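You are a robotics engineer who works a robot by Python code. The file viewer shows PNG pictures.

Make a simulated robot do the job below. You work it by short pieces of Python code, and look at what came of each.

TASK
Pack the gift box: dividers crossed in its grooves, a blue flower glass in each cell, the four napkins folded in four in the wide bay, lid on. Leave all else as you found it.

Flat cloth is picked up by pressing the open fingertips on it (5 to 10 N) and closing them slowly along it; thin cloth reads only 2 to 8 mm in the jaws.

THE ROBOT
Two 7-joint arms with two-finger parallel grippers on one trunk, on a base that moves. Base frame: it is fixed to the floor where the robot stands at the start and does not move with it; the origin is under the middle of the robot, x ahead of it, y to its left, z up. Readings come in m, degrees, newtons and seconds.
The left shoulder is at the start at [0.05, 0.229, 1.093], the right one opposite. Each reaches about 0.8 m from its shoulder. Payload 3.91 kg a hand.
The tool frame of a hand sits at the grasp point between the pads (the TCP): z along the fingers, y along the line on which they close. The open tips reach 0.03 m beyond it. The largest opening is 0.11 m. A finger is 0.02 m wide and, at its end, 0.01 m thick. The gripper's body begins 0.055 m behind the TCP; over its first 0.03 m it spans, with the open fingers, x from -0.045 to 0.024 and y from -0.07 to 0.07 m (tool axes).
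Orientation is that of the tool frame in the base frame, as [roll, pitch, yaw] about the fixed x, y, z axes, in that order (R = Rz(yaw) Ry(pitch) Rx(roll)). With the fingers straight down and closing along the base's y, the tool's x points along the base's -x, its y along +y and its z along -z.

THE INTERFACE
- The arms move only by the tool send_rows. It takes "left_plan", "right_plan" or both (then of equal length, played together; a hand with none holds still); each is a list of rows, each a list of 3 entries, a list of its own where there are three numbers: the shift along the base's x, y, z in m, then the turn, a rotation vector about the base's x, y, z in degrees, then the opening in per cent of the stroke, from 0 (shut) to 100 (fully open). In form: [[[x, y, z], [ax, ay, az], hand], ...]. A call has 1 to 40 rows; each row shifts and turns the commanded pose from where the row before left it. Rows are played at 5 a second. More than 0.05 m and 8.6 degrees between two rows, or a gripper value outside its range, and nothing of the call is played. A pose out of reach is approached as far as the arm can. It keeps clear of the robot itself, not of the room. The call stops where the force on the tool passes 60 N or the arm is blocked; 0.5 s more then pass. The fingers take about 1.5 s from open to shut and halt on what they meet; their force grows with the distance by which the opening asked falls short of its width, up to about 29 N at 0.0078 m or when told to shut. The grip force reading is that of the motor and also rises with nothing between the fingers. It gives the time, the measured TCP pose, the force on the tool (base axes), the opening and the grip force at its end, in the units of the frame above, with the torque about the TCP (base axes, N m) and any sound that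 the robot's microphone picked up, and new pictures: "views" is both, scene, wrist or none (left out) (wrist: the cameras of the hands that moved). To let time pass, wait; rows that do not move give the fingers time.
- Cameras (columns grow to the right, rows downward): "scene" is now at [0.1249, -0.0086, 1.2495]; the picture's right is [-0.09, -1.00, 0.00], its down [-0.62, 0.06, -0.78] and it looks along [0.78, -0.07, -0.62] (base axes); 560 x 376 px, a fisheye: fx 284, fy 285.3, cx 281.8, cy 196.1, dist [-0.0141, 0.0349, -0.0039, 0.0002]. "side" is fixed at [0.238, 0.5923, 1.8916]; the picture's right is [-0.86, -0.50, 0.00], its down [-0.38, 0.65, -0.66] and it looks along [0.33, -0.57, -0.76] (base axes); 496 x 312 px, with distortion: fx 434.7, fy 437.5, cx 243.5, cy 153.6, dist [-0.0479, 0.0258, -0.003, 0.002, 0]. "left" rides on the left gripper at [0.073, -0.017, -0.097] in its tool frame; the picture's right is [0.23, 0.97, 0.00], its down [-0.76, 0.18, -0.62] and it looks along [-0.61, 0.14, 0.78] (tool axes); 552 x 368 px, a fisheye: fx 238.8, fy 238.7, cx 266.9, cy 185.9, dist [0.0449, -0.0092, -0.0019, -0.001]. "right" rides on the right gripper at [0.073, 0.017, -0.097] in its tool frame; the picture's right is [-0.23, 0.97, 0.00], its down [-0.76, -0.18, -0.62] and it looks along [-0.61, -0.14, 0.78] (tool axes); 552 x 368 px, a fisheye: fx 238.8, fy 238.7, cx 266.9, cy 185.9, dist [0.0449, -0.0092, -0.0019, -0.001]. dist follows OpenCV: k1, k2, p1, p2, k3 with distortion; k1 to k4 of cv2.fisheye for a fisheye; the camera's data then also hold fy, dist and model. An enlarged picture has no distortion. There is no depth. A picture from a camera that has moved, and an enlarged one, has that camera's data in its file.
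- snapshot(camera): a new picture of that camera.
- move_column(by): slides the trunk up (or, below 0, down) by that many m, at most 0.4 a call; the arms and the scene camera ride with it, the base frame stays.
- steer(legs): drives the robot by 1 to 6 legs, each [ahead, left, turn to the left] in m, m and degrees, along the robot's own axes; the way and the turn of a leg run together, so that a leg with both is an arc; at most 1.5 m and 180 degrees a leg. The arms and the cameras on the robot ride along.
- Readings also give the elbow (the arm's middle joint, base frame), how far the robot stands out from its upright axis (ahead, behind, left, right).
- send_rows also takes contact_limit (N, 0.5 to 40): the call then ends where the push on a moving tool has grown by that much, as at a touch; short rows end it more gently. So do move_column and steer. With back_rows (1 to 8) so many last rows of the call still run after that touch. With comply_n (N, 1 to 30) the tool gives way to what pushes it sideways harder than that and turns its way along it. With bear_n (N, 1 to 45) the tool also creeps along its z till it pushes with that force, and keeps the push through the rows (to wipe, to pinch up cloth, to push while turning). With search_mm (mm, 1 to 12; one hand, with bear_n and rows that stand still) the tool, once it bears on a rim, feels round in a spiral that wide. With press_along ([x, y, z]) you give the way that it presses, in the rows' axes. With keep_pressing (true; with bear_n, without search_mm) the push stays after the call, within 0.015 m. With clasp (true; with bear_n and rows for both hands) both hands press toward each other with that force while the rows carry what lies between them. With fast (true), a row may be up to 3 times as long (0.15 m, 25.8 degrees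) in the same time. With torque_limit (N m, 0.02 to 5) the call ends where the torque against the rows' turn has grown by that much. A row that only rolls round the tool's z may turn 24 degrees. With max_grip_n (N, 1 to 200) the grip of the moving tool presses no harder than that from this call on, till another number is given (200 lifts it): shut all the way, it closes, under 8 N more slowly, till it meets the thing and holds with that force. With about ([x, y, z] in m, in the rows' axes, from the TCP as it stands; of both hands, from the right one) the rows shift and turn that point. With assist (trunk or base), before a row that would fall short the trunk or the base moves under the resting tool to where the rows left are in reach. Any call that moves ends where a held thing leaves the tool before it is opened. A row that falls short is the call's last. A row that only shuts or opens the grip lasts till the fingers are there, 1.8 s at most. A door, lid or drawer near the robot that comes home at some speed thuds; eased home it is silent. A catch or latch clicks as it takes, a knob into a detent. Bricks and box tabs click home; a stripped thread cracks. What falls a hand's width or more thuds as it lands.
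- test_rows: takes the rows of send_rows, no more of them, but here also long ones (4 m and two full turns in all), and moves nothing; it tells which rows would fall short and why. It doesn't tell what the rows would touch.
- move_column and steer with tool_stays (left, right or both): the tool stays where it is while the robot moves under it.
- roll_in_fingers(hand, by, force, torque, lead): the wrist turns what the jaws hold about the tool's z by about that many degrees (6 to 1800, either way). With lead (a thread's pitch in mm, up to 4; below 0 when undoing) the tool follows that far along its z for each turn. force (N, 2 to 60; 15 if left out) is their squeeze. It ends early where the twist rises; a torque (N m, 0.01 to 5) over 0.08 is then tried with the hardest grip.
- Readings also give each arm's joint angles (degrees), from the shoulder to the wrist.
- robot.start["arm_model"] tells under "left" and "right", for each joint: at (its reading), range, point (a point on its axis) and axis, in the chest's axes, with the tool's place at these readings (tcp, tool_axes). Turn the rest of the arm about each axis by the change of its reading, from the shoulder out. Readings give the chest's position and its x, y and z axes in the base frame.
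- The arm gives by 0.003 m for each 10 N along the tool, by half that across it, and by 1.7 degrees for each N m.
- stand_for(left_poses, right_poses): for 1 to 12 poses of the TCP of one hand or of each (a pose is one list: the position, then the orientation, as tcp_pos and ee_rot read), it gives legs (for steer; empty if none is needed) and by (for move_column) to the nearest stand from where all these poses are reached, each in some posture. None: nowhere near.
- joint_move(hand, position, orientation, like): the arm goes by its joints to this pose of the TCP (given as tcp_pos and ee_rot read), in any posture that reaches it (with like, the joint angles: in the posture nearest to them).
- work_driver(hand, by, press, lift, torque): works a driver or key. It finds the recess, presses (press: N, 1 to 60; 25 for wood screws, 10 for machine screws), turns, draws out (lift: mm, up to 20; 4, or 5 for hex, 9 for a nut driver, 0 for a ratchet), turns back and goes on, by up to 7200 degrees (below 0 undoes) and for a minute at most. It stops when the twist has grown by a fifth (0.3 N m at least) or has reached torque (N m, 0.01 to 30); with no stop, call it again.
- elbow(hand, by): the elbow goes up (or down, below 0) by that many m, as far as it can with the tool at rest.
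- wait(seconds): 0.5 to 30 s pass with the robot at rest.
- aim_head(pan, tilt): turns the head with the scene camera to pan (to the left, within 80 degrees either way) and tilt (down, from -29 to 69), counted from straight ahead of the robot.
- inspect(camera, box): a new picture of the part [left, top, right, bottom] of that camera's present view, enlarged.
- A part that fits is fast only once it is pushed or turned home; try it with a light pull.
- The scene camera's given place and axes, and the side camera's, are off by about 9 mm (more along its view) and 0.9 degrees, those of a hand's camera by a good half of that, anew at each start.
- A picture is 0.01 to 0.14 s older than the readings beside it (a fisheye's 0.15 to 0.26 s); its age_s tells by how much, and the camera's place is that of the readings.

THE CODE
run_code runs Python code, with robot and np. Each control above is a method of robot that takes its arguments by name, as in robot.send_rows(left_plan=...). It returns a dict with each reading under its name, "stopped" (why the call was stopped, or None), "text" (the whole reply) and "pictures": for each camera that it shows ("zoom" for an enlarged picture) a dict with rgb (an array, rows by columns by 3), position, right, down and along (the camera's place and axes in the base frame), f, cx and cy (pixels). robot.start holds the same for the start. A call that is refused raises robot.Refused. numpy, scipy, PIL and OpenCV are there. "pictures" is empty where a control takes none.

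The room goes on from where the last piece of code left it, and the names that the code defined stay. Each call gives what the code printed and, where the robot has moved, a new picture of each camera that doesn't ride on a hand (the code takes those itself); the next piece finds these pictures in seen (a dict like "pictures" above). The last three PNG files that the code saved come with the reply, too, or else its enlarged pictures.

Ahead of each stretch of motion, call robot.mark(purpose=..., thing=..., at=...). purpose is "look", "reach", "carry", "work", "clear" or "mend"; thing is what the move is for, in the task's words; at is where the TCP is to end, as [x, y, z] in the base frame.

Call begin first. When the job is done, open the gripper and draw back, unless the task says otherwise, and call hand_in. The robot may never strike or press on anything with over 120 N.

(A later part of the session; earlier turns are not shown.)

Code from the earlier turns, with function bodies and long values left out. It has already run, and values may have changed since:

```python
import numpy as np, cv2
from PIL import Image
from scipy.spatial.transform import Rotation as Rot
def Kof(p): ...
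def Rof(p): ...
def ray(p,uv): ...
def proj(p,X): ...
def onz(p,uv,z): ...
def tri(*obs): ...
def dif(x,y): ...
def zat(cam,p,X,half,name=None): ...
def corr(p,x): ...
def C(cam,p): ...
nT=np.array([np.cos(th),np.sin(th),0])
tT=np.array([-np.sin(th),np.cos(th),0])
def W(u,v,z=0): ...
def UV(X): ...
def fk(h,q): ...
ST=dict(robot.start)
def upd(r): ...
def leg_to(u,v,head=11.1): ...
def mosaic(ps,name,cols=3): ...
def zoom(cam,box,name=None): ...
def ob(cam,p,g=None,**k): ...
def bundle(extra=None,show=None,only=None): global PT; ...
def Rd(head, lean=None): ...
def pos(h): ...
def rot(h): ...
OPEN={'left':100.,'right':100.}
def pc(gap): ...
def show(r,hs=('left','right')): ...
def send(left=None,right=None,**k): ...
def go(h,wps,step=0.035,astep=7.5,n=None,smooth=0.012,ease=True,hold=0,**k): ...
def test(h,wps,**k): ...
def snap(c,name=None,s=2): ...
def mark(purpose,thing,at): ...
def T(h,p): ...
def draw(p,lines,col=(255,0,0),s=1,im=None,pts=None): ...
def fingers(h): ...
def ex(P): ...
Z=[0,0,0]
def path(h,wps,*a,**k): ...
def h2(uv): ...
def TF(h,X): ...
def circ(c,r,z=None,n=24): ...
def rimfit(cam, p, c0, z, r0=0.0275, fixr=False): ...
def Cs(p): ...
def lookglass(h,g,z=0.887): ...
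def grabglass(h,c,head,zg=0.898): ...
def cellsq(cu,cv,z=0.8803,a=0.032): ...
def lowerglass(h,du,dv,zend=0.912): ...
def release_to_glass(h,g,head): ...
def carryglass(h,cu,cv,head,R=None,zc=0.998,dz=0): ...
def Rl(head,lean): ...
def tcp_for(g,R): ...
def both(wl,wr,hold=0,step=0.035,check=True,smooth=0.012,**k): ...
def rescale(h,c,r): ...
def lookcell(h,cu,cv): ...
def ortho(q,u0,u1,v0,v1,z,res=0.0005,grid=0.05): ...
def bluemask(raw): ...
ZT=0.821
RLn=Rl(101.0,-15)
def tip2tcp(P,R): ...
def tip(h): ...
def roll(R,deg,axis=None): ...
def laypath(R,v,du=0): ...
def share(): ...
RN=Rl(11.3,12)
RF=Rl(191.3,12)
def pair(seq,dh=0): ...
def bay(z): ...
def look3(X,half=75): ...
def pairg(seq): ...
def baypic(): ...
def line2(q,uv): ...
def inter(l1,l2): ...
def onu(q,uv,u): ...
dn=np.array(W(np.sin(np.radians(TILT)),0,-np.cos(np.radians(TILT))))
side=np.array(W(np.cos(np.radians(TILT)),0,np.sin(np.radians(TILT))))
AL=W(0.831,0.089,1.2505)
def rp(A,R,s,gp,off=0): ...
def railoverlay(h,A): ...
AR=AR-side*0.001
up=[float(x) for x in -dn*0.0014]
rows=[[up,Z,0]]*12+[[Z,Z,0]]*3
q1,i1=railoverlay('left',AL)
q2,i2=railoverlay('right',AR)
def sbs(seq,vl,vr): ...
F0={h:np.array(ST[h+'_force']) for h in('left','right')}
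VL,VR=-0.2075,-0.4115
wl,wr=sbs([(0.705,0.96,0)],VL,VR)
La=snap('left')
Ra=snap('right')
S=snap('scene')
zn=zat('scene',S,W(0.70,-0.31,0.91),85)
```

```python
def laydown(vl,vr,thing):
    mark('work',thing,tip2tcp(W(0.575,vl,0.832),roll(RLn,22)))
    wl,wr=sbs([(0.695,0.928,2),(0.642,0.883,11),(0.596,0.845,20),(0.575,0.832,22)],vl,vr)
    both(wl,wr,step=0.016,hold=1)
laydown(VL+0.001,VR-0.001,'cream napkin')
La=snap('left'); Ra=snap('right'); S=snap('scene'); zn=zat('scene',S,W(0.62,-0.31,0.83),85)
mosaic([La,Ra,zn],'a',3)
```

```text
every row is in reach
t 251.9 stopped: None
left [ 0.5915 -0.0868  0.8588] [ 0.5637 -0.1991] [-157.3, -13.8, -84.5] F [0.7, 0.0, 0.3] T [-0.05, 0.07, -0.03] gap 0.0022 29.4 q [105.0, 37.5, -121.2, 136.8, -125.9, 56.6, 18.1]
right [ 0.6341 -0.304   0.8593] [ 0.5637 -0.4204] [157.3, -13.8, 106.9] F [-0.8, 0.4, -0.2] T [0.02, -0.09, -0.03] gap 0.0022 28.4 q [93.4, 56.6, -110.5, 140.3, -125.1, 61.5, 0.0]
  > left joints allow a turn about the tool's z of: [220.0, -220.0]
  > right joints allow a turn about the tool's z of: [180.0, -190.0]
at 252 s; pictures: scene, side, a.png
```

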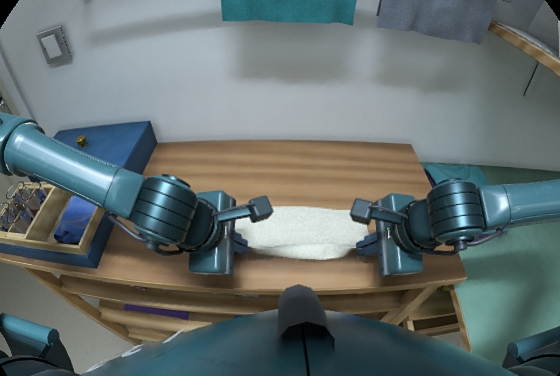

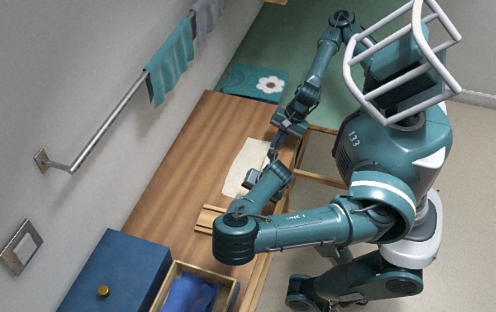

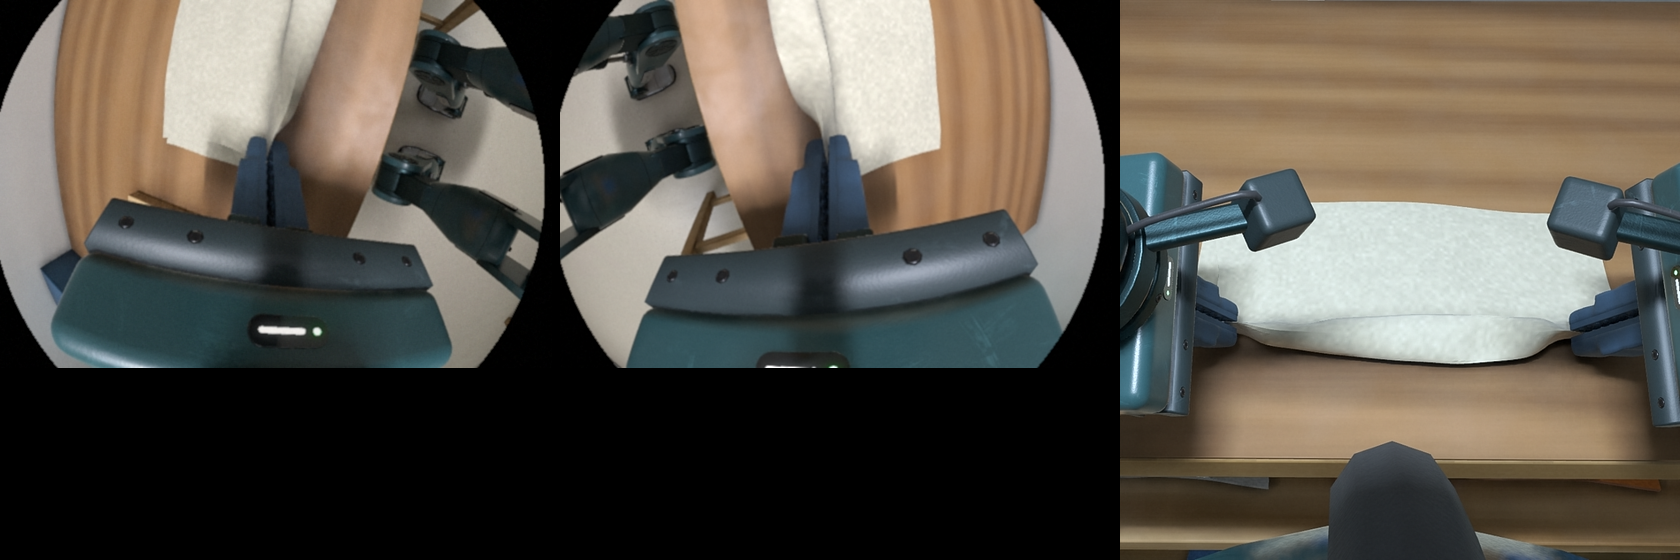

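```python
def release_half(thing,vr):
    pl,pr=pos('left'),pos('right')
    mark('clear',thing,pl+W(0,0.05,0.07))
    both([(pl+W(-0.007,0,0.003),None,pc(0.018))],[(pr+W(-0.007,0,0.003),None,pc(0.018))],hold=1,check=False)
    pl,pr=pos('left'),pos('right')
    wl=[pl+W(0,0.03,0.008),pl+W(0.003,0.04,0.045),(tip2tcp(W(0.575,-0.15,0.91),RN),RN,pc(0.034))]
    wr=[pr+W(0,-0.035,0.006),pr+W(0.01,-0.05,0.04),(tip2tcp(W(0.66,vr-0.05,0.89),RF),RF,pc(0.034))]
    both(wl,wr,step=0.025,hold=1)
def tablepic(vc=-0.31):
    S=snap('scene'); zn=zat('scene',S,W(0.62,vc,0.823),78); Ra=snap('right'); La=snap('left')
    im,raw,UU,VV=ortho(C('scene',zn),0.52,0.72,vc-0.15,vc+0.15,ZT+0.002,res=0.0003,grid=0.02); Image.fromarray(im).save('a.png')
    zs=zoom('side',[195,115,295,215]); mosaic([zn,zs,Ra,La],'b',2); return zn
release_half('cream napkin',VR); zn=tablepic()
```

```text
t 252.5 stopped: None
left [ 0.5848 -0.0881  0.8619] [ 0.5569 -0.199 ] [-157.3, -13.9, -84.6] F [0.2, 0.5, 0.0] T [-0.06, 0.05, -0.05] gap 0.0181 0.1 q [105.1, 37.7, -120.8, 138.1, -126.0, 57.5, 19.0]
right [ 0.6273 -0.3049  0.863 ] [ 0.5569 -0.42  ] [157.3, -13.8, 106.9] F [-0.8, -0.4, -0.7] T [0.08, -0.15, -0.01] gap 0.0181 0.0 q [93.6, 57.1, -110.2, 141.8, -125.2, 62.4, 0.8]
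  > left joints allow a turn about the tool's z of: [220.0, -210.0]
  > right joints allow a turn about the tool's z of: [180.0, -190.0]
every row is in reach
t 256.9 stopped: None
left [ 0.5869 -0.0372  0.9396] [ 0.5688 -0.1495] [179.8, 12.3, -168.8] F [0.3, 0.5, 0.1] T [-0.07, 0.05, -0.03] gap 0.0332 0.1 q [126.8, 37.0, -121.9, 131.7, -85.7, 65.3, -91.8]
right [ 0.7426 -0.3249  0.9194] [ 0.6662 -0.4618] [-180.0, 12.3, 11.2] F [0.9, 0.1, -0.7] T [-0.02, 0.12, 0.0] gap 0.0347 0.1 q [101.7, 38.9, -104.6, 93.7, -71.5, 89.7, 52.6]
  > left joints allow a turn about the tool's z of: [80.0, -270.0]
  > right joints allow a turn about the tool's z of: [130.0, -220.0]
at 257 s; pictures: scene, side, a.png, b.png
```

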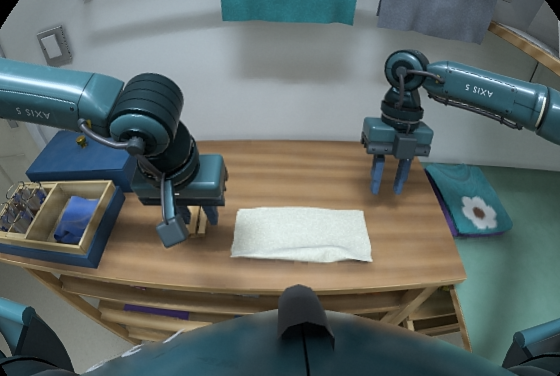

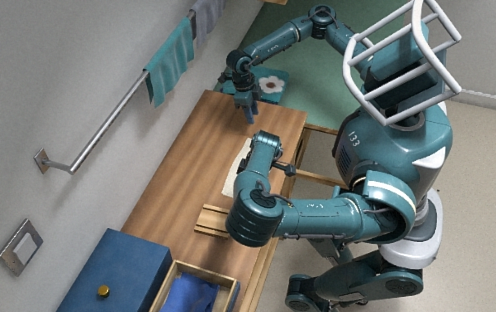

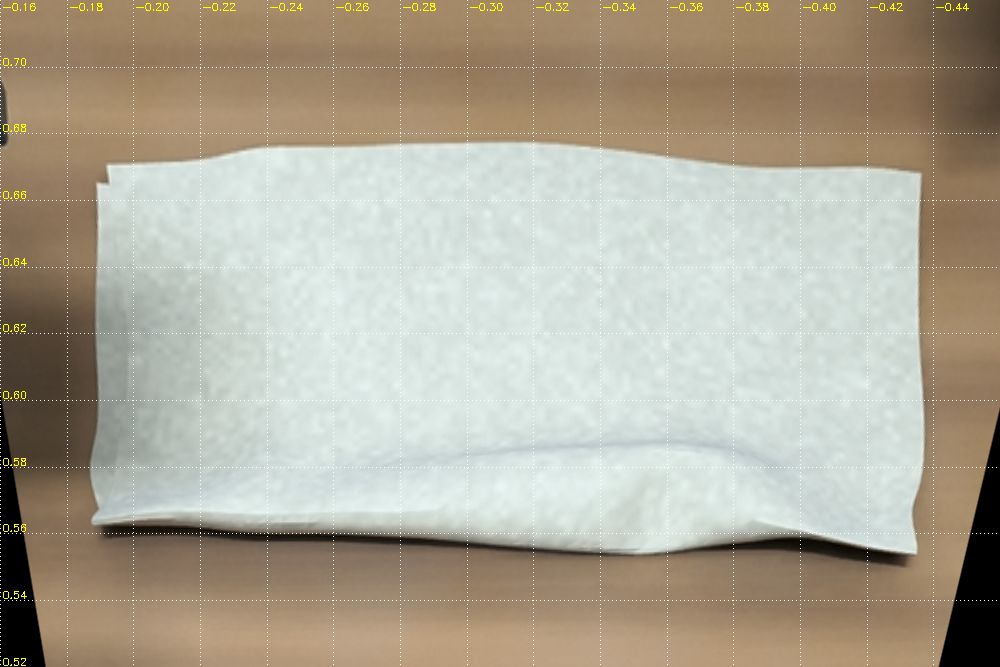

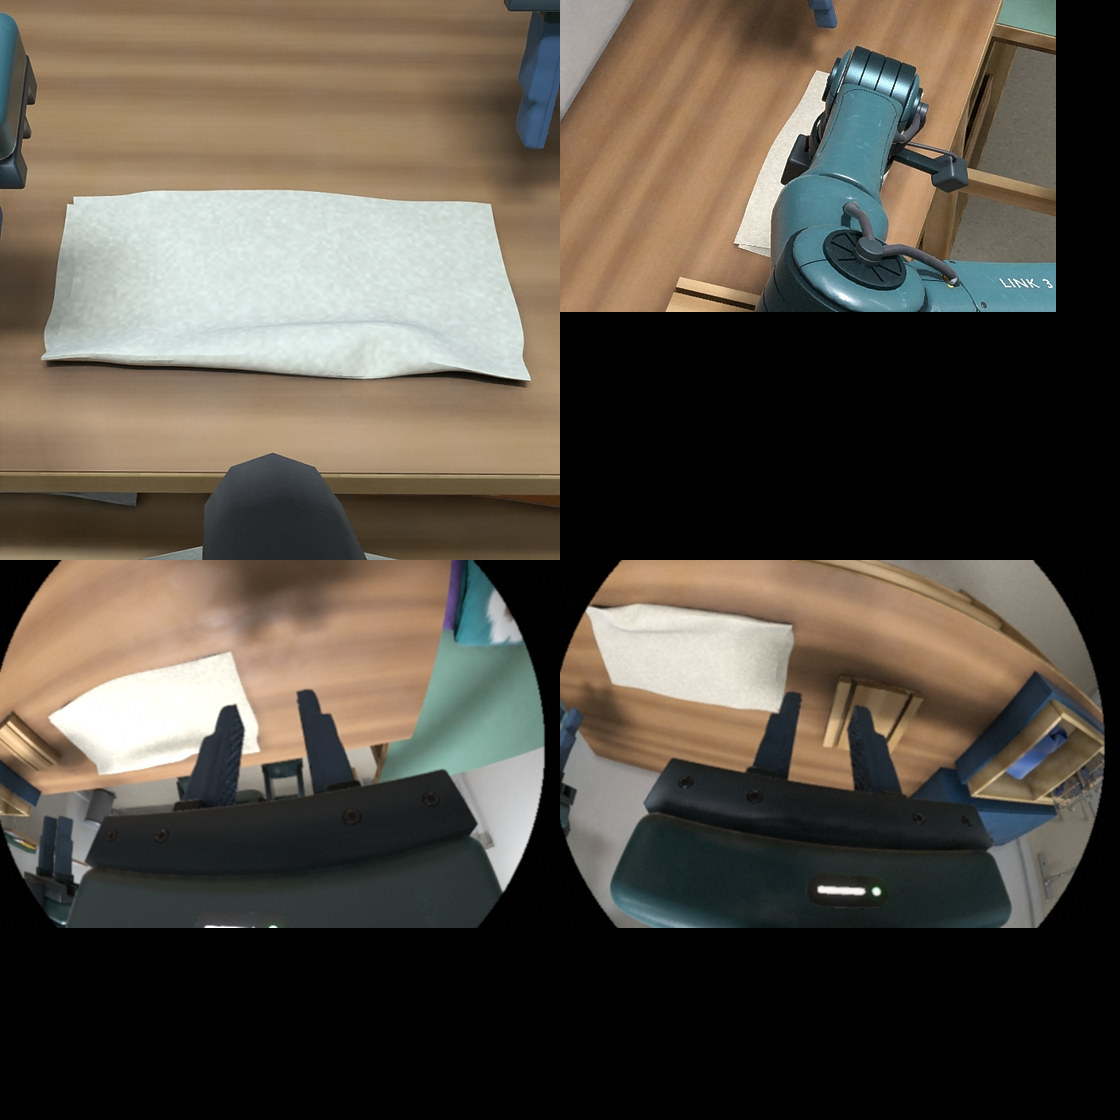

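```python
mark('work','cream napkin',tip2tcp(W(0.568,-0.335,0.826),RN))
go('left',[(tip2tcp(W(0.57,-0.30,0.875),RN),RN,pc(0.045)),tip2tcp(W(0.57,-0.335,0.85),RN),tip2tcp(W(0.569,-0.335,0.829),RN)],step=0.025)
g=OPEN['left']; r=send(left=[[Z,Z,g]]*4,bear_n=6); print(tip('left'))
hd=11.1; ax=nT.copy(); ay=tT.copy()
def scoopR(sgn,hd,rollv):
    ax=np.array([np.cos(np.radians(hd)),np.sin(np.radians(hd)),0]); rl=Rot.from_rotvec(np.radians(rollv*sgn)*ax); return rl*Rl(hd,12),rl*Rl(hd-180,12)
RN2,RF2=scoopR(1,11.1,2.4); g=pc(0.031)
mark('reach','cream napkin',tip2tcp(W(0.575,-0.428,0.825),RN2))
both([pos('left')+[0,0,0.022],(tip2tcp(W(0.572,-0.42,0.858),RN2),RN2,g),tip2tcp(W(0.574,-0.428,0.85),RN2)],[(tip2tcp(W(0.655,-0.435,0.862),RF2),RF2,g),tip2tcp(W(0.651,-0.428,0.85),RF2)],step=0.025,hold=2,smooth=0.006)
def handortho(vc,z=0.823,half=0.07):
    ims=[];qs=[]
    for h in('left','right'):
        p=snap(h); q=zat(h,p,W(0.615,vc,z),95); qs.append(q); ims.append(ortho(C(h,q),0.54,0.70,vc-0.08,vc+0.08,z,res=0.00029,grid=0.02)[0])
    mosaic(ims+qs,'a',2); return qs
qs=handortho(-0.41); zn=zat('scene',snap('scene'),W(0.62,-0.31,0.823),78,'b')
```

```text
t 259.5 stopped: None
left [ 0.6175 -0.2204  0.8576] [ 0.5635 -0.3352] [179.9, 11.6, -168.6] F [0.5, 0.5, 0.5] T [-0.07, 0.04, -0.02] gap 0.0451 0.0 q [111.7, -2.2, -117.7, 108.0, -88.4, 60.5, -72.6]
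  > left joints allow a turn about the tool's z of: [100.0, -250.0]
t 260.6 stopped: None
left [ 0.6181 -0.2204  0.8526] [ 0.5641 -0.3353] [179.9, 11.7, -168.6] F [-0.3, 0.9, 5.5] T [0.0, 0.1, -0.02] gap 0.0452 0.3 q [111.1, -2.4, -118.2, 107.8, -89.2, 60.1, -72.4]
  > left_mean force: [0.13, 0.66, 1.4]
  > right_mean force: [1.13, 0.34, -0.68]
  > left joints allow a turn about the tool's z of: [100.0, -240.0]
[ 0.5702 -0.3352  0.8232]
every row is in reach
t 262.3 stopped: None
left [ 0.64   -0.3115  0.8763] [ 0.5681 -0.4289] [177.8, 12.0, -169.4] F [0.1, 0.5, 0.3] T [-0.06, 0.03, -0.02] gap 0.0317 0.1 q [109.2, -17.3, -111.7, 87.3, -80.9, 68.7, -79.4]
right [ 0.7271 -0.2944  0.8791] [ 0.6568 -0.4289] [-177.8, 11.7, 11.8] F [1.4, 0.2, -0.9] T [-0.03, 0.2, 0.02] gap 0.0317 0.0 q [97.1, 36.1, -105.0, 95.4, -74.1, 83.3, 56.1]
  > left_mean force: [0.27, -0.03, 0.29]
  > right_mean force: [1.3, 0.41, -0.78]
  > left joints allow a turn about the tool's z of: [90.0, -150.0]
  > right joints allow a turn about the tool's z of: [120.0, -230.0]
at 262 s; pictures: scene, side, a.png, b.png
```

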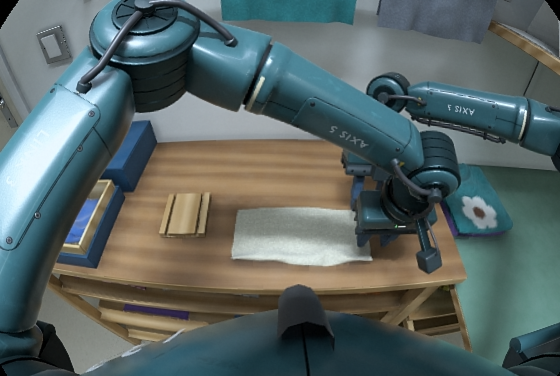

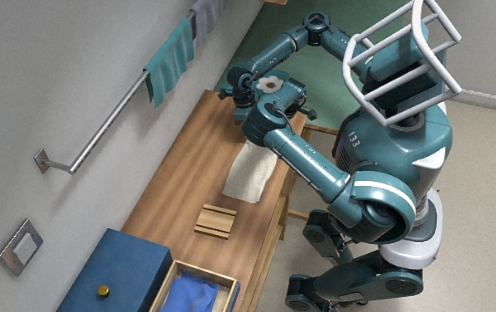

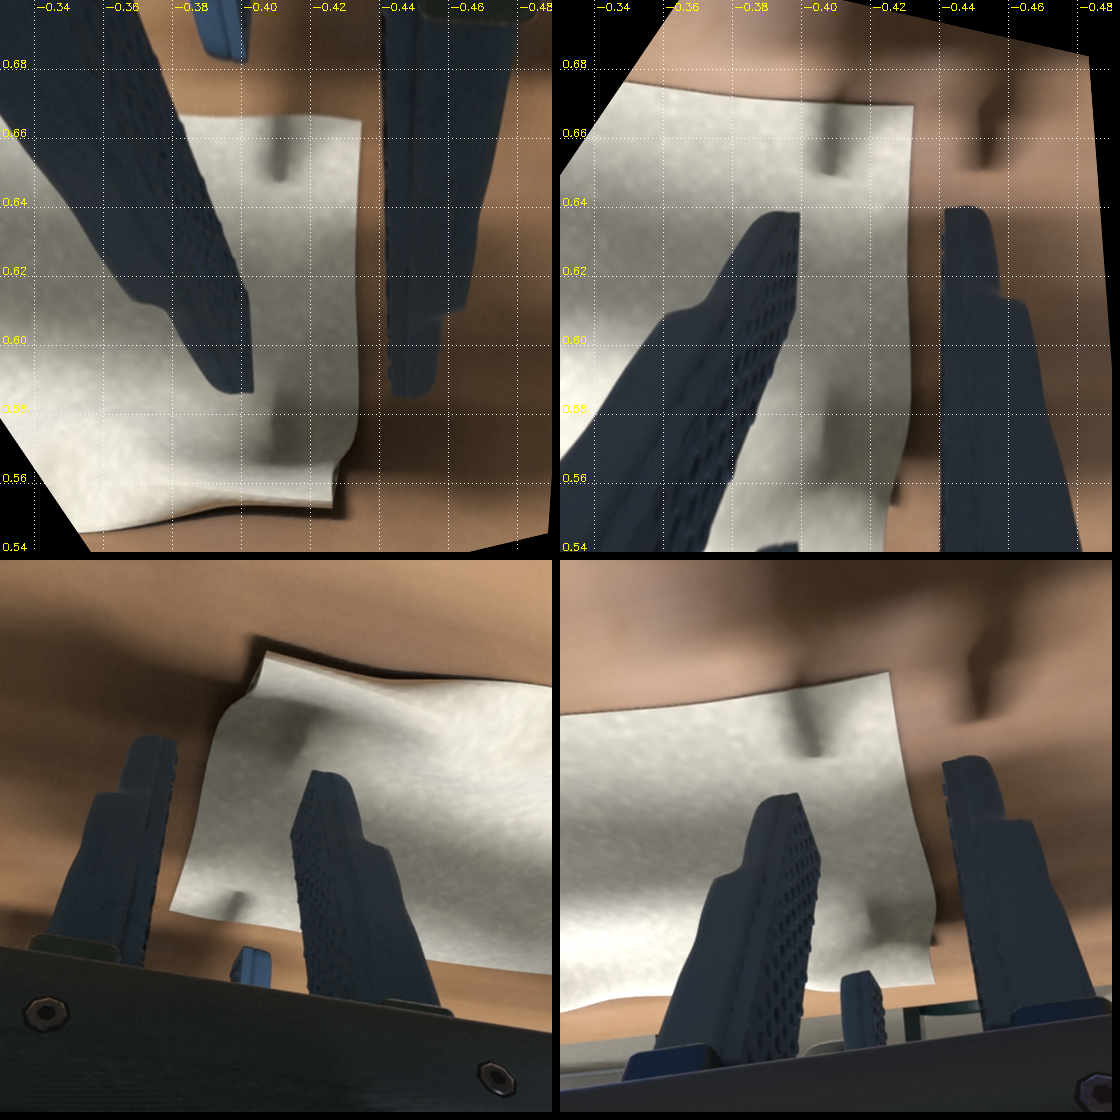

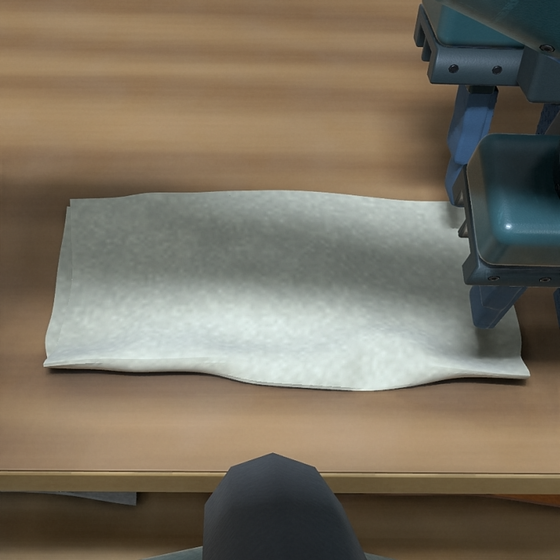

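```python
RN2,RF2=scoopR(1,11.1,1.4); g=pc(0.034)
both([(tip2tcp(W(0.578,-0.4235,0.829),RN2),RN2,g)],[(tip2tcp(W(0.648,-0.4215,0.830),RF2),RF2,g)],step=0.012)
T0={h:(np.array(ST[h+'_force']),np.array(ST[h+'_ft_torque'])) for h in('left','right')}; print(T0)
mark('work','cream napkin',pos('left'))
sh=[float(x) for x in ay*0.002]
r=send(left=[[Z,Z,g]]*10,right=[[Z,Z,g]]*6+[[sh,Z,g]]*3+[[Z,Z,g]],bear_n=6); share()
za=zoom('left',[190,70,340,220]); zb=zoom('right',[190,70,340,220]); mosaic([za,zb],'a',2)
```

```text
every row is in reach
t 263.3 stopped: None
left [ 0.6431 -0.3067  0.8585] [ 0.572  -0.4248] [178.3, 12.0, -169.3] F [0.2, 0.5, 0.1] T [-0.06, 0.03, -0.01] gap 0.0347 0.1 q [107.4, -16.9, -113.8, 87.6, -82.9, 66.5, -78.8]
right [ 0.7236 -0.2886  0.8591] [ 0.6545 -0.4225] [-178.3, 12.2, 11.2] F [1.2, 0.6, -0.7] T [-0.07, 0.16, 0.02] gap 0.0347 0.0 q [95.1, 34.7, -105.9, 94.8, -75.4, 81.7, 57.3]
  > left joints allow a turn about the tool's z of: [90.0, -180.0]
  > right joints allow a turn about the tool's z of: [130.0, -230.0]
{'left': (array([0.2, 0.5, 0.1]), array([-0.06,  0.03, -0.01])), 'right': (array([ 1.2,  0.6, -0.7]), array([-0.07,  0.16,  0.02]))}
t 265.5 stopped: None
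left [ 0.6443 -0.3056  0.8521] [ 0.5734 -0.4239] [178.2, 12.0, -169.3] F [-1.1, 0.6, 5.3] T [0.02, 0.11, 0.01] gap 0.0348 0.0 q [106.6, -17.2, -114.5, 87.1, -83.3, 66.2, -79.0]
right [ 0.7211 -0.2828  0.8535] [ 0.6532 -0.4163] [-178.1, 11.9, 11.2] F [1.5, -1.4, 5.5] T [0.05, 0.14, 0.01] gap 0.0344 0.1 q [94.3, 33.9, -105.9, 94.7, -76.0, 80.8, 58.1]
  > left joints allow a turn about the tool's z of: [90.0, -210.0]
  > right joints allow a turn about the tool's z of: [130.0, -230.0]
left [-1.3  0.1  5.2] load offset along v 0.0152 [ 0.5797 -0.423   0.8228]
right [ 0.3 -2.   6.2] load offset along v 0.0269 [ 0.647  -0.4154  0.8242]
at 266 s; pictures: scene, side, a.png
```

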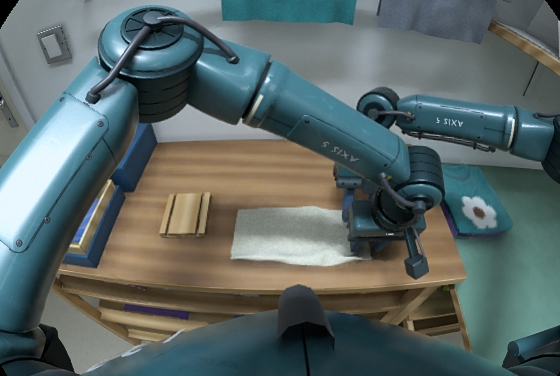

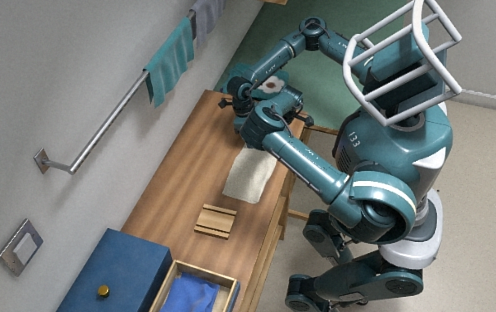

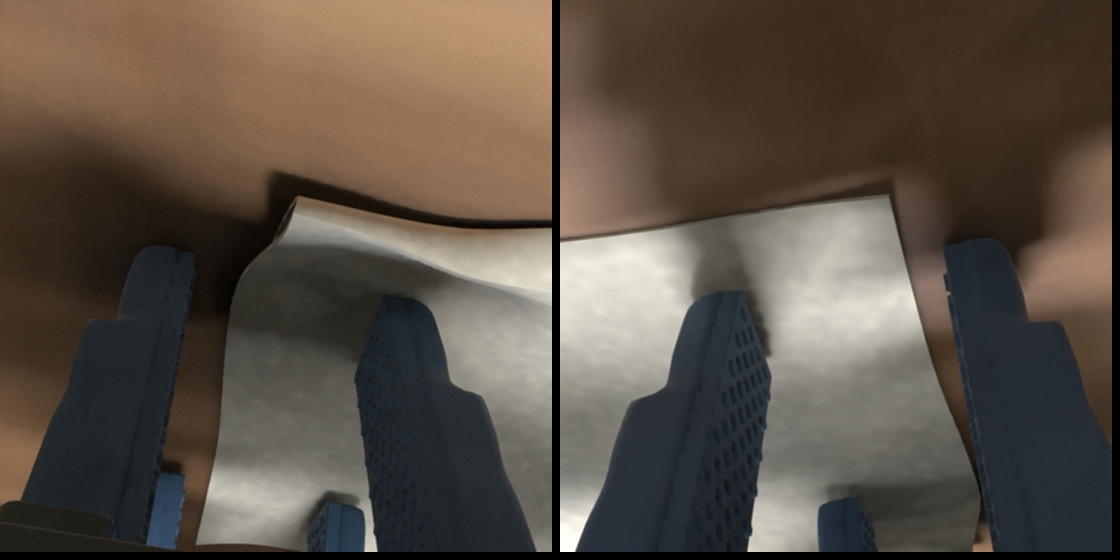

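```python
sh=[float(x) for x in ay*0.0025]; sh2=[float(x) for x in ay*0.001]
r=send(left=[[sh2,Z,g]]*2+[[Z,Z,g]]*2,right=[[sh,Z,g]]*2+[[Z,Z,g]]*2,bear_n=6); share()
za=zoom('left',[190,70,340,220]); zb=zoom('right',[190,70,340,220]); zn=zat('scene',snap('scene'),W(0.62,-0.31,0.823),78); mosaic([za,zb,zn],'a',3)
```

```text
t 266.5 stopped: None
left [ 0.6443 -0.3055  0.8521] [ 0.5734 -0.4238] [178.3, 12.0, -169.3] F [-1.0, -0.8, 7.4] T [0.02, 0.12, 0.01] gap 0.0347 0.1 q [106.6, -17.0, -114.5, 87.3, -83.5, 66.0, -78.9]
right [ 0.7203 -0.2785  0.8536] [ 0.6532 -0.412 ] [-178.1, 11.9, 11.2] F [1.8, -0.9, 4.7] T [0.01, 0.16, 0.01] gap 0.0345 0.1 q [94.2, 33.2, -105.8, 94.5, -75.9, 80.7, 58.5]
  > left_mean force: [-0.54, -0.51, 5.37]
  > right_mean force: [1.88, -1.14, 5.5]
  > left joints allow a turn about the tool's z of: [90.0, -220.0]
  > right joints allow a turn about the tool's z of: [130.0, -230.0]
left [-1.2 -1.3  7.3] load offset along v 0.0165 [ 0.5797 -0.423   0.8228]
right [ 0.6 -1.5  5.4] load offset along v 0.0222 [ 0.647  -0.411   0.8243]
at 267 s; pictures: scene, side, a.png
```

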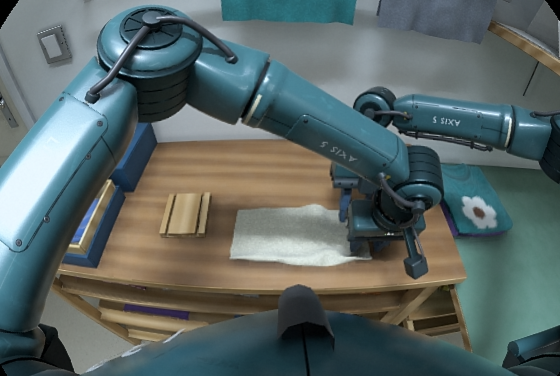

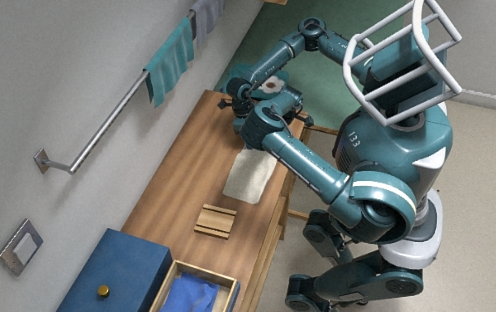

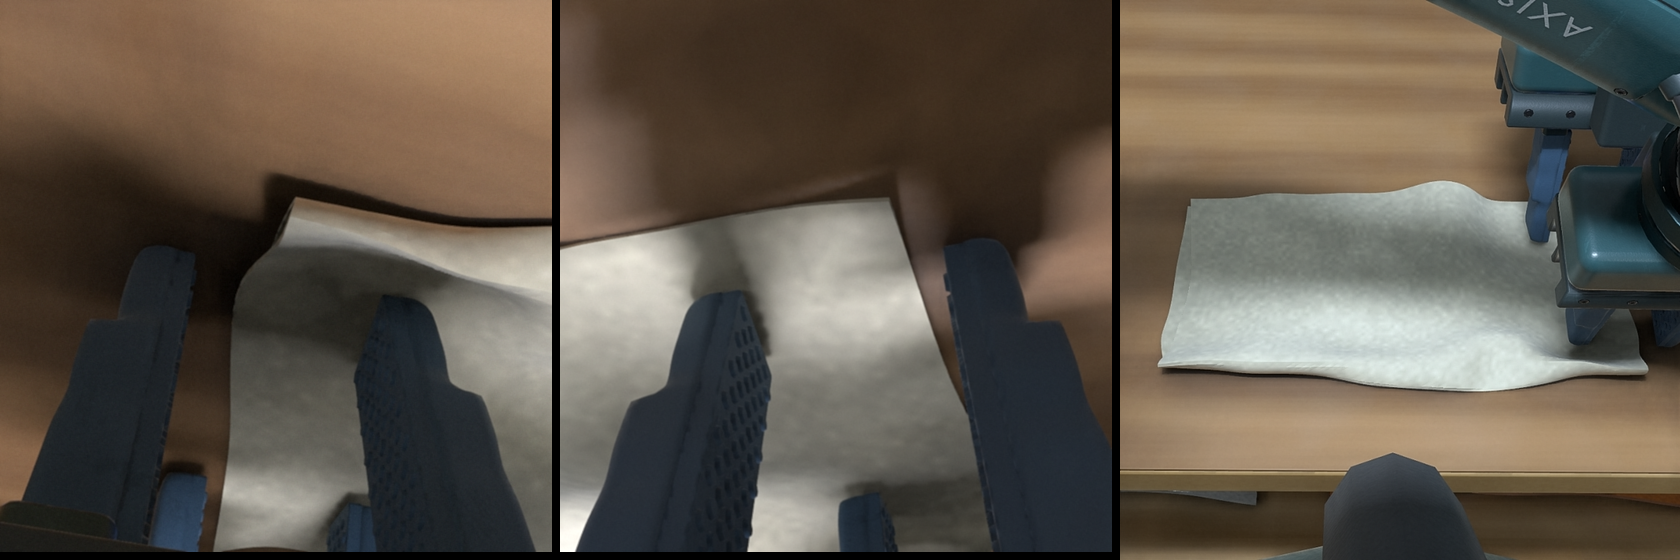

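```python
Ra=snap('right'); zb=zat('right',Ra,W(0.672,-0.355,0.826),55); zc=zat('right',Ra,W(0.668,-0.41,0.823),28); zs=zoom('side',[225,135,275,175]); mosaic([zb,zc,zs],'a',3)
```

```text
at 267 s; pictures: a.png
```

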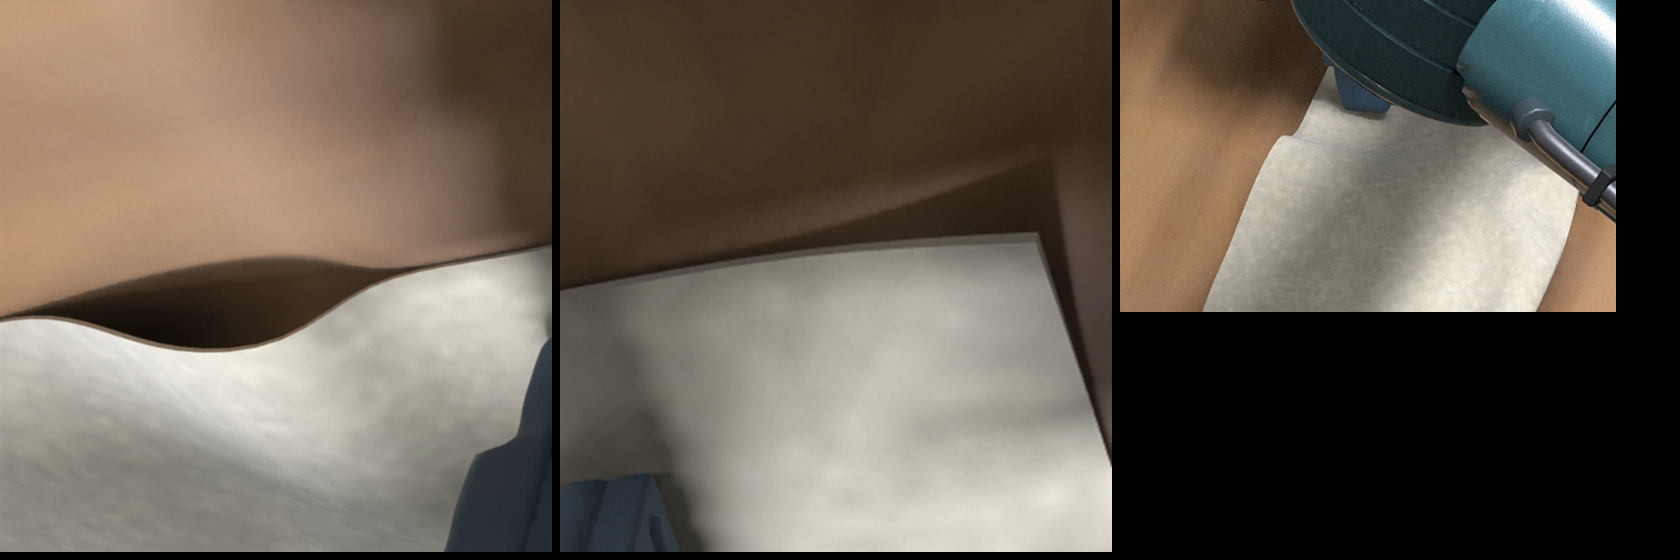

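```python
def scoop(sgn,g0,cur,thick,bear=7,maxroll=5.5):
    gaps=np.linspace(g0,0,11); rolls=np.minimum(np.degrees(thick/(gaps+0.007)),maxroll); rows=[]; pg=g0
    for gp,ro in zip(gaps,rolls):
        dth=ro-cur; cur=ro; sh=ay*sgn*((pg-max(gp,0.003))/2-0.03*np.radians(dth)); pg=max(gp,0.003)
        rows.append([[float(x) for x in sh],[float(x) for x in sgn*dth*ax],pc(gp)])
    rows+=[[Z,Z,0]]*3
    r=send(left=rows,right=rows,bear_n=bear,max_grip_n=200); share()
scoop(1,0.0345,1.6,0.0018)
za=zoom('left',[190,70,340,220]); zb=zoom('right',[190,70,340,220])
a,b=tip('left'),tip('right'); print(a,b)
RN=Rl(11.1,12); RF=Rl(191.1,12)
def pair2(seq,a,b,gp=0):
    return [(tip2tcp(W(a[0]+du,a[1]+dv,z),RN),RN,pc(gp)) for du,dv,z in seq],[(tip2tcp(W(b[0]+du,b[1]+dv,z+0.001),RF),RF,pc(gp)) for du,dv,z in seq]
wl,wr=pair2([(0,0.002,0.838),(0,0.025,0.885)],a,b); both(wl,wr,step=0.014,hold=2,smooth=0.004)
zc=zoom('left',[170,40,390,260]); zd=zoom('right',[150,30,370,250]); zn=zat('scene',snap('scene'),W(0.62,-0.31,0.83),78); zs=zoom('side',[195,115,295,215]); mosaic([za,zb,zn,zc,zd,zs],'a',3)
```

```text
t 274.6 stopped: None
left [ 0.6424 -0.2914  0.8522] [ 0.5743 -0.4096] [174.9, 12.0, -170.2] F [0.5, -0.7, 9.0] T [-0.06, 0.07, -0.01] gap 0.002 15.7 q [107.1, -16.6, -115.1, 87.9, -82.5, 68.6, -79.9]
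right [ 0.7171 -0.2648  0.8538] [ 0.6527 -0.3979] [-174.3, 11.9, 12.0] F [1.8, -1.3, 5.3] T [-0.02, 0.24, 0.04] gap 0.0024 6.1 q [93.0, 33.1, -104.1, 94.4, -75.0, 78.6, 57.9]
  > left_mean force: [0.86, -0.63, 7.09]
  > right_mean force: [1.37, -1.67, 6.91]
  > left joints allow a turn about the tool's z of: [90.0, -190.0]
  > right joints allow a turn about the tool's z of: [130.0, -230.0]
left [ 0.3 -1.2  8.9] load offset along v 0.0024 [ 0.5806 -0.4071  0.823 ]
right [ 0.6 -1.9  6. ] load offset along v 0.0175 [ 0.6465 -0.395   0.8246]
[ 0.5806 -0.4071  0.823 ] [ 0.6465 -0.395   0.8246]
every row is in reach
t 276.5 stopped: None
left [ 0.637  -0.2633  0.9114] [ 0.5744 -0.381 ] [179.5, 12.1, -168.9] F [1.1, 0.6, 0.1] T [-0.04, 0.02, -0.03] gap 0.0018 15.0 q [113.6, -6.4, -109.4, 98.5, -81.0, 68.6, -79.2]
right [ 0.712  -0.237   0.9117] [ 0.6531 -0.3696] [-179.8, 12.1, 11.3] F [0.6, 0.0, -1.0] T [-0.03, 0.22, 0.02] gap 0.0022 5.8 q [99.1, 26.5, -101.7, 92.1, -71.1, 87.3, 63.2]
  > left_mean force: [0.87, 0.67, 0.17]
  > right_mean force: [0.59, -0.1, -0.97]
  > left joints allow a turn about the tool's z of: [90.0, -260.0]
  > right joints allow a turn about the tool's z of: [130.0, -230.0]
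at 277 s; pictures: scene, side, a.png
```

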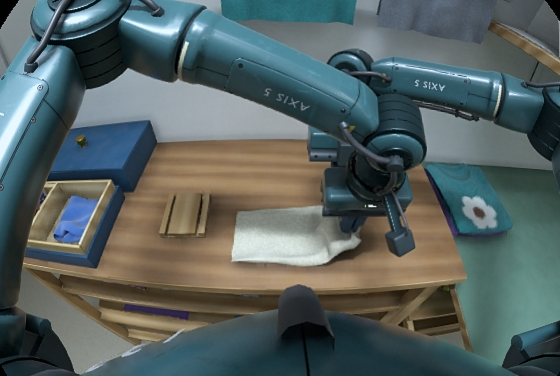

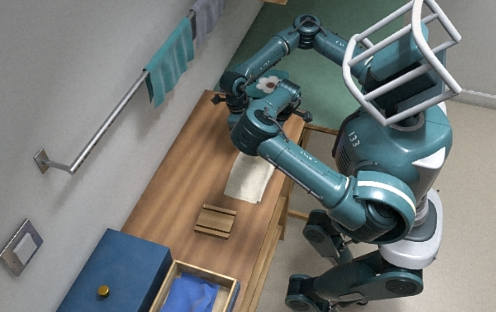

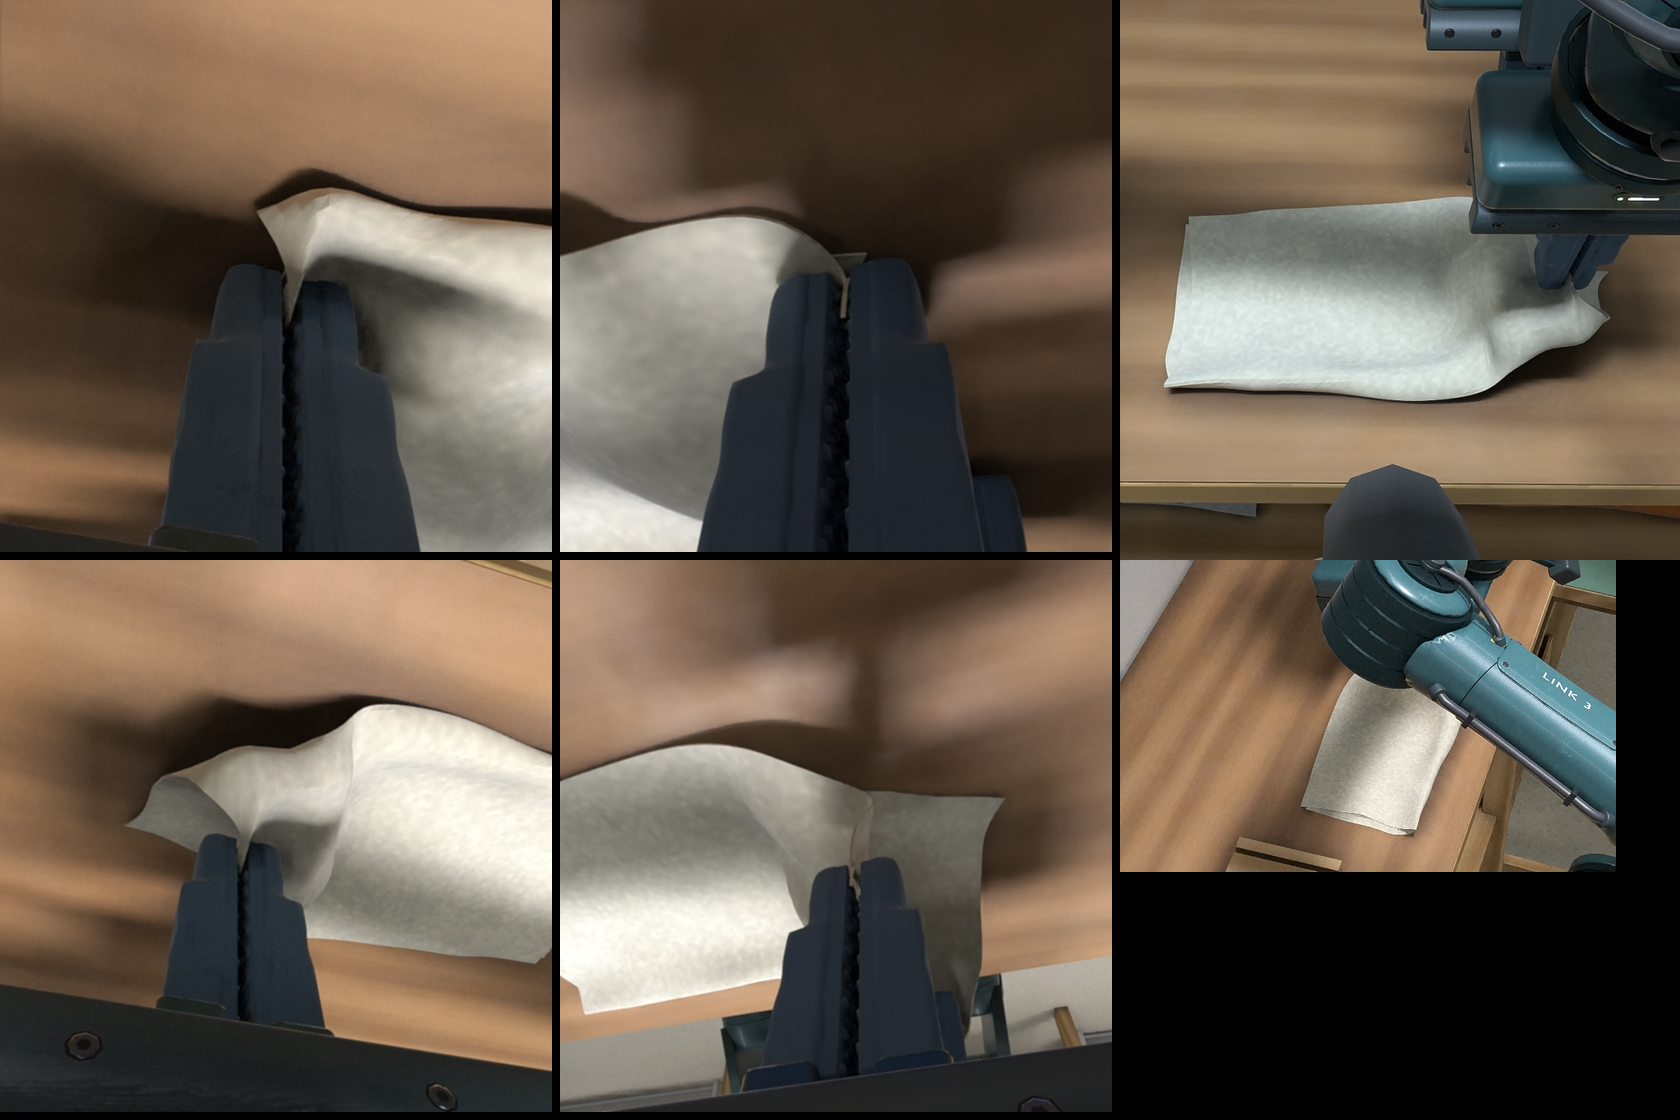

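```python
zn,za,zb=look3(W(0.61,-0.38,0.85))
S=snap('scene','b')
```

```text
at 277 s; pictures: a.png, b.png
```

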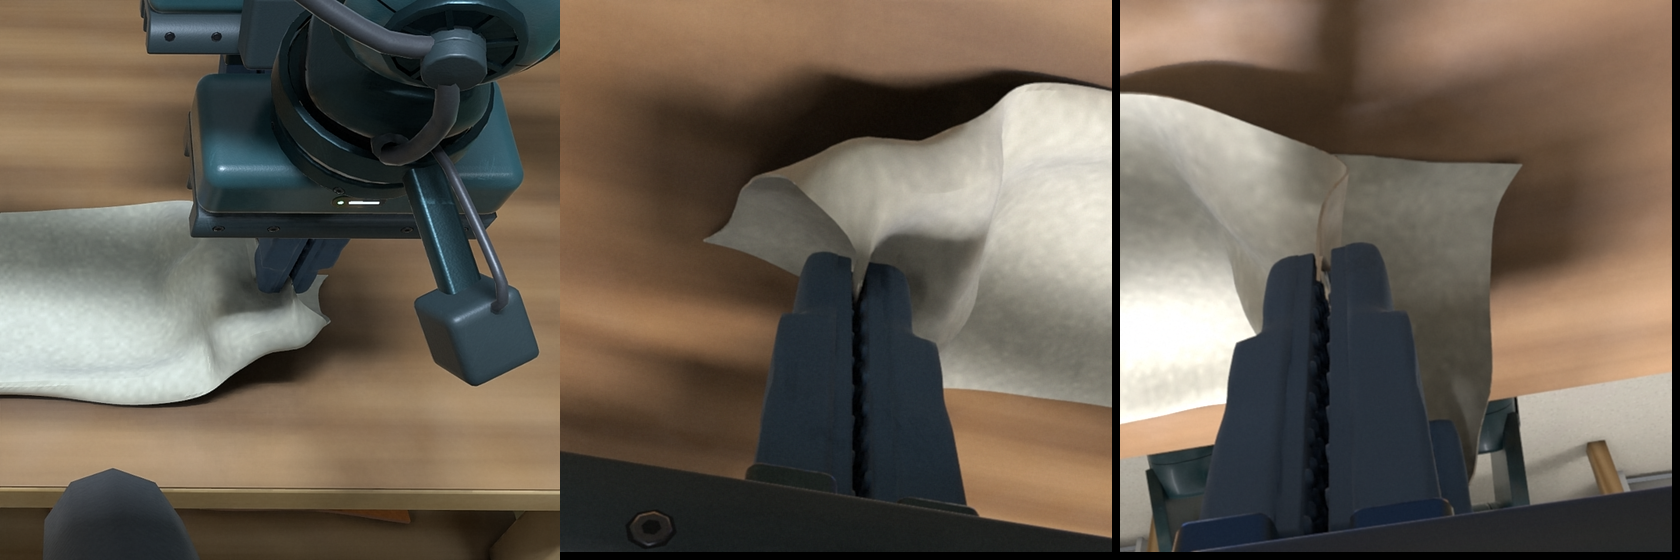

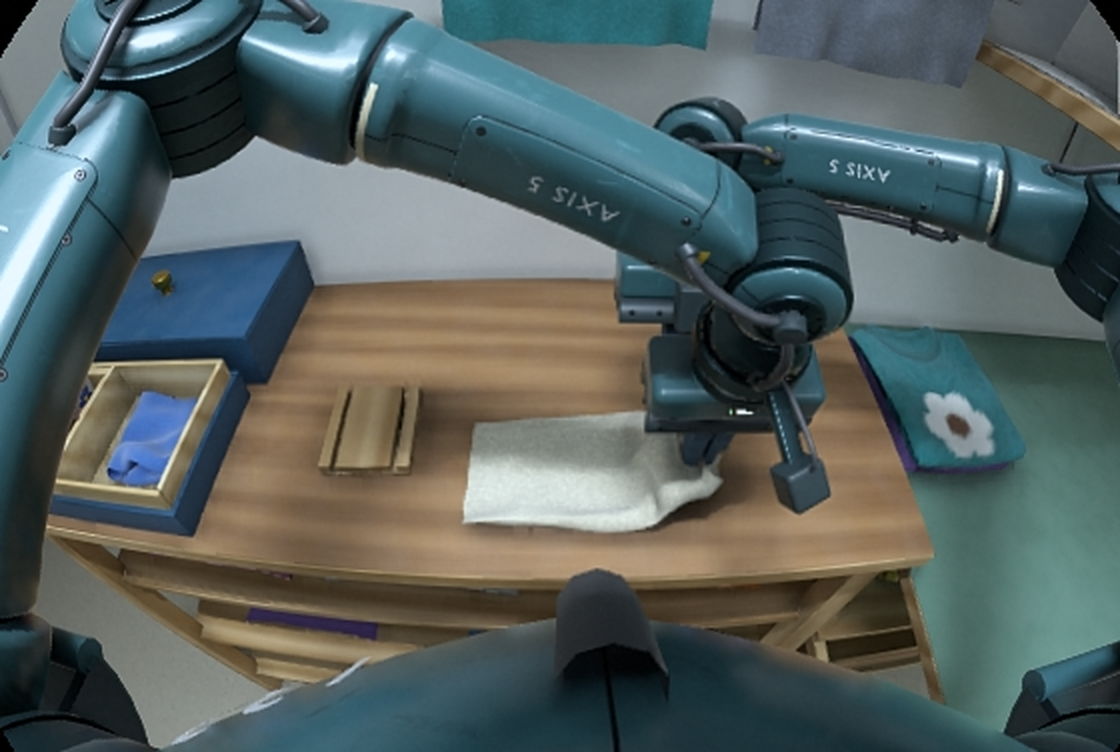

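```python
Ra=snap('right'); S=snap('scene')
q=zat('right',Ra,W(0.64,-0.39,0.823),95)
i1=ortho(C('right',q),0.55,0.71,-0.47,-0.31,0.822,res=0.00029,grid=0.02)[0]
zn=zat('scene',S,W(0.62,-0.26,0.823),70)
i2=ortho(C('scene',zn),0.52,0.71,-0.34,-0.15,0.822,res=0.00034,grid=0.02)[0]
zs=zoom('side',[195,115,295,215])
mosaic([i1,i2,zs,Ra],'a',2)
print(tip('left'),tip('right'),a,b)
```

```text
[ 0.5807 -0.3807  0.8821] [ 0.6468 -0.3696  0.8824] [ 0.5806 -0.4071  0.823 ] [ 0.6465 -0.395   0.8246]
at 277 s; pictures: a.png
```

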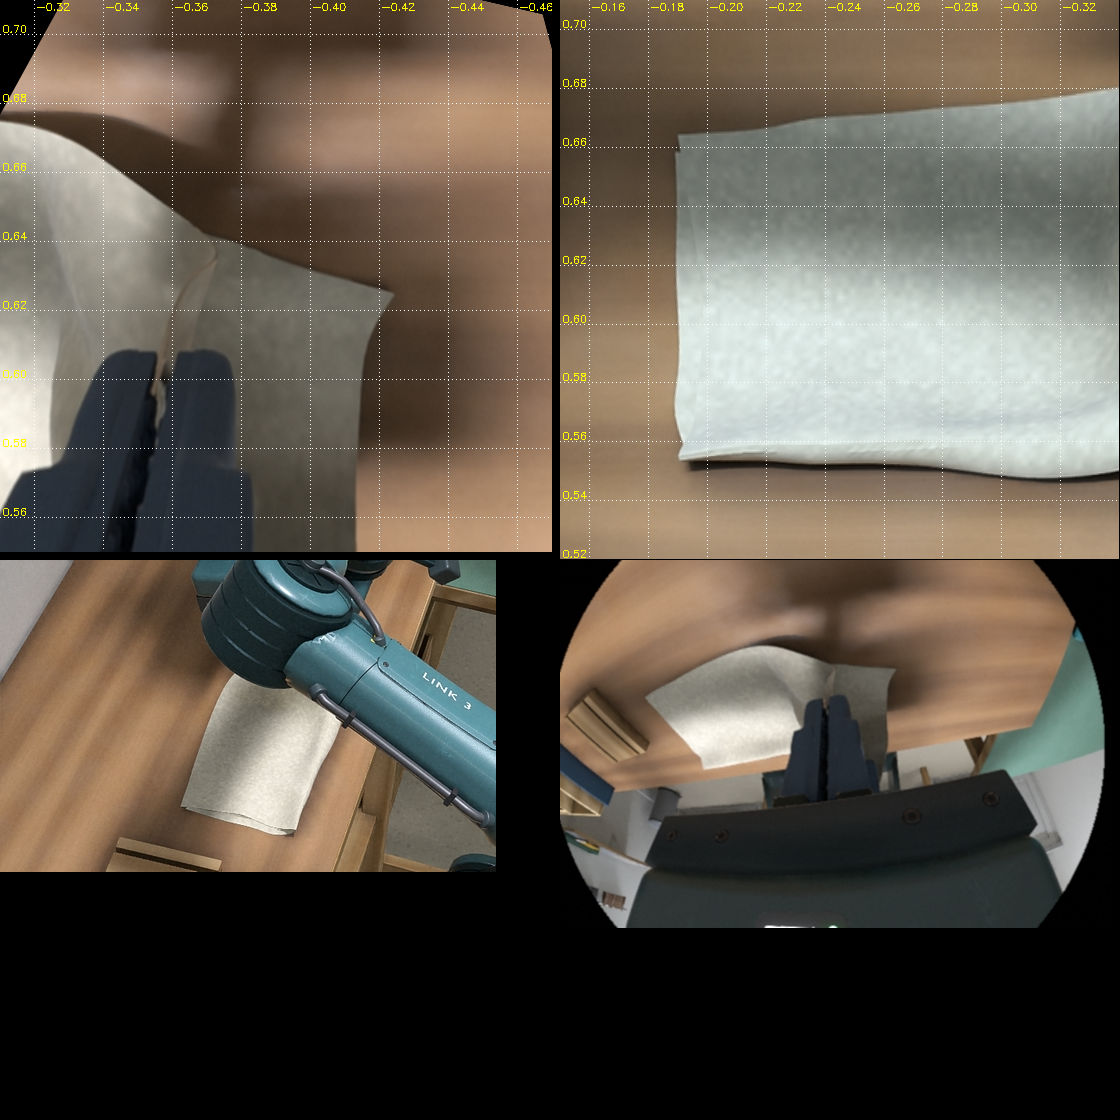

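```python
zn=zat('scene',S,W(0.61,0.17,0.85),50)
Sd=snap('side'); zs=zat('side',Sd,W(0.61,0.17,0.85),45)
mosaic([zn,zs],'a',2)
```

```text
at 277 s; pictures: a.png
```

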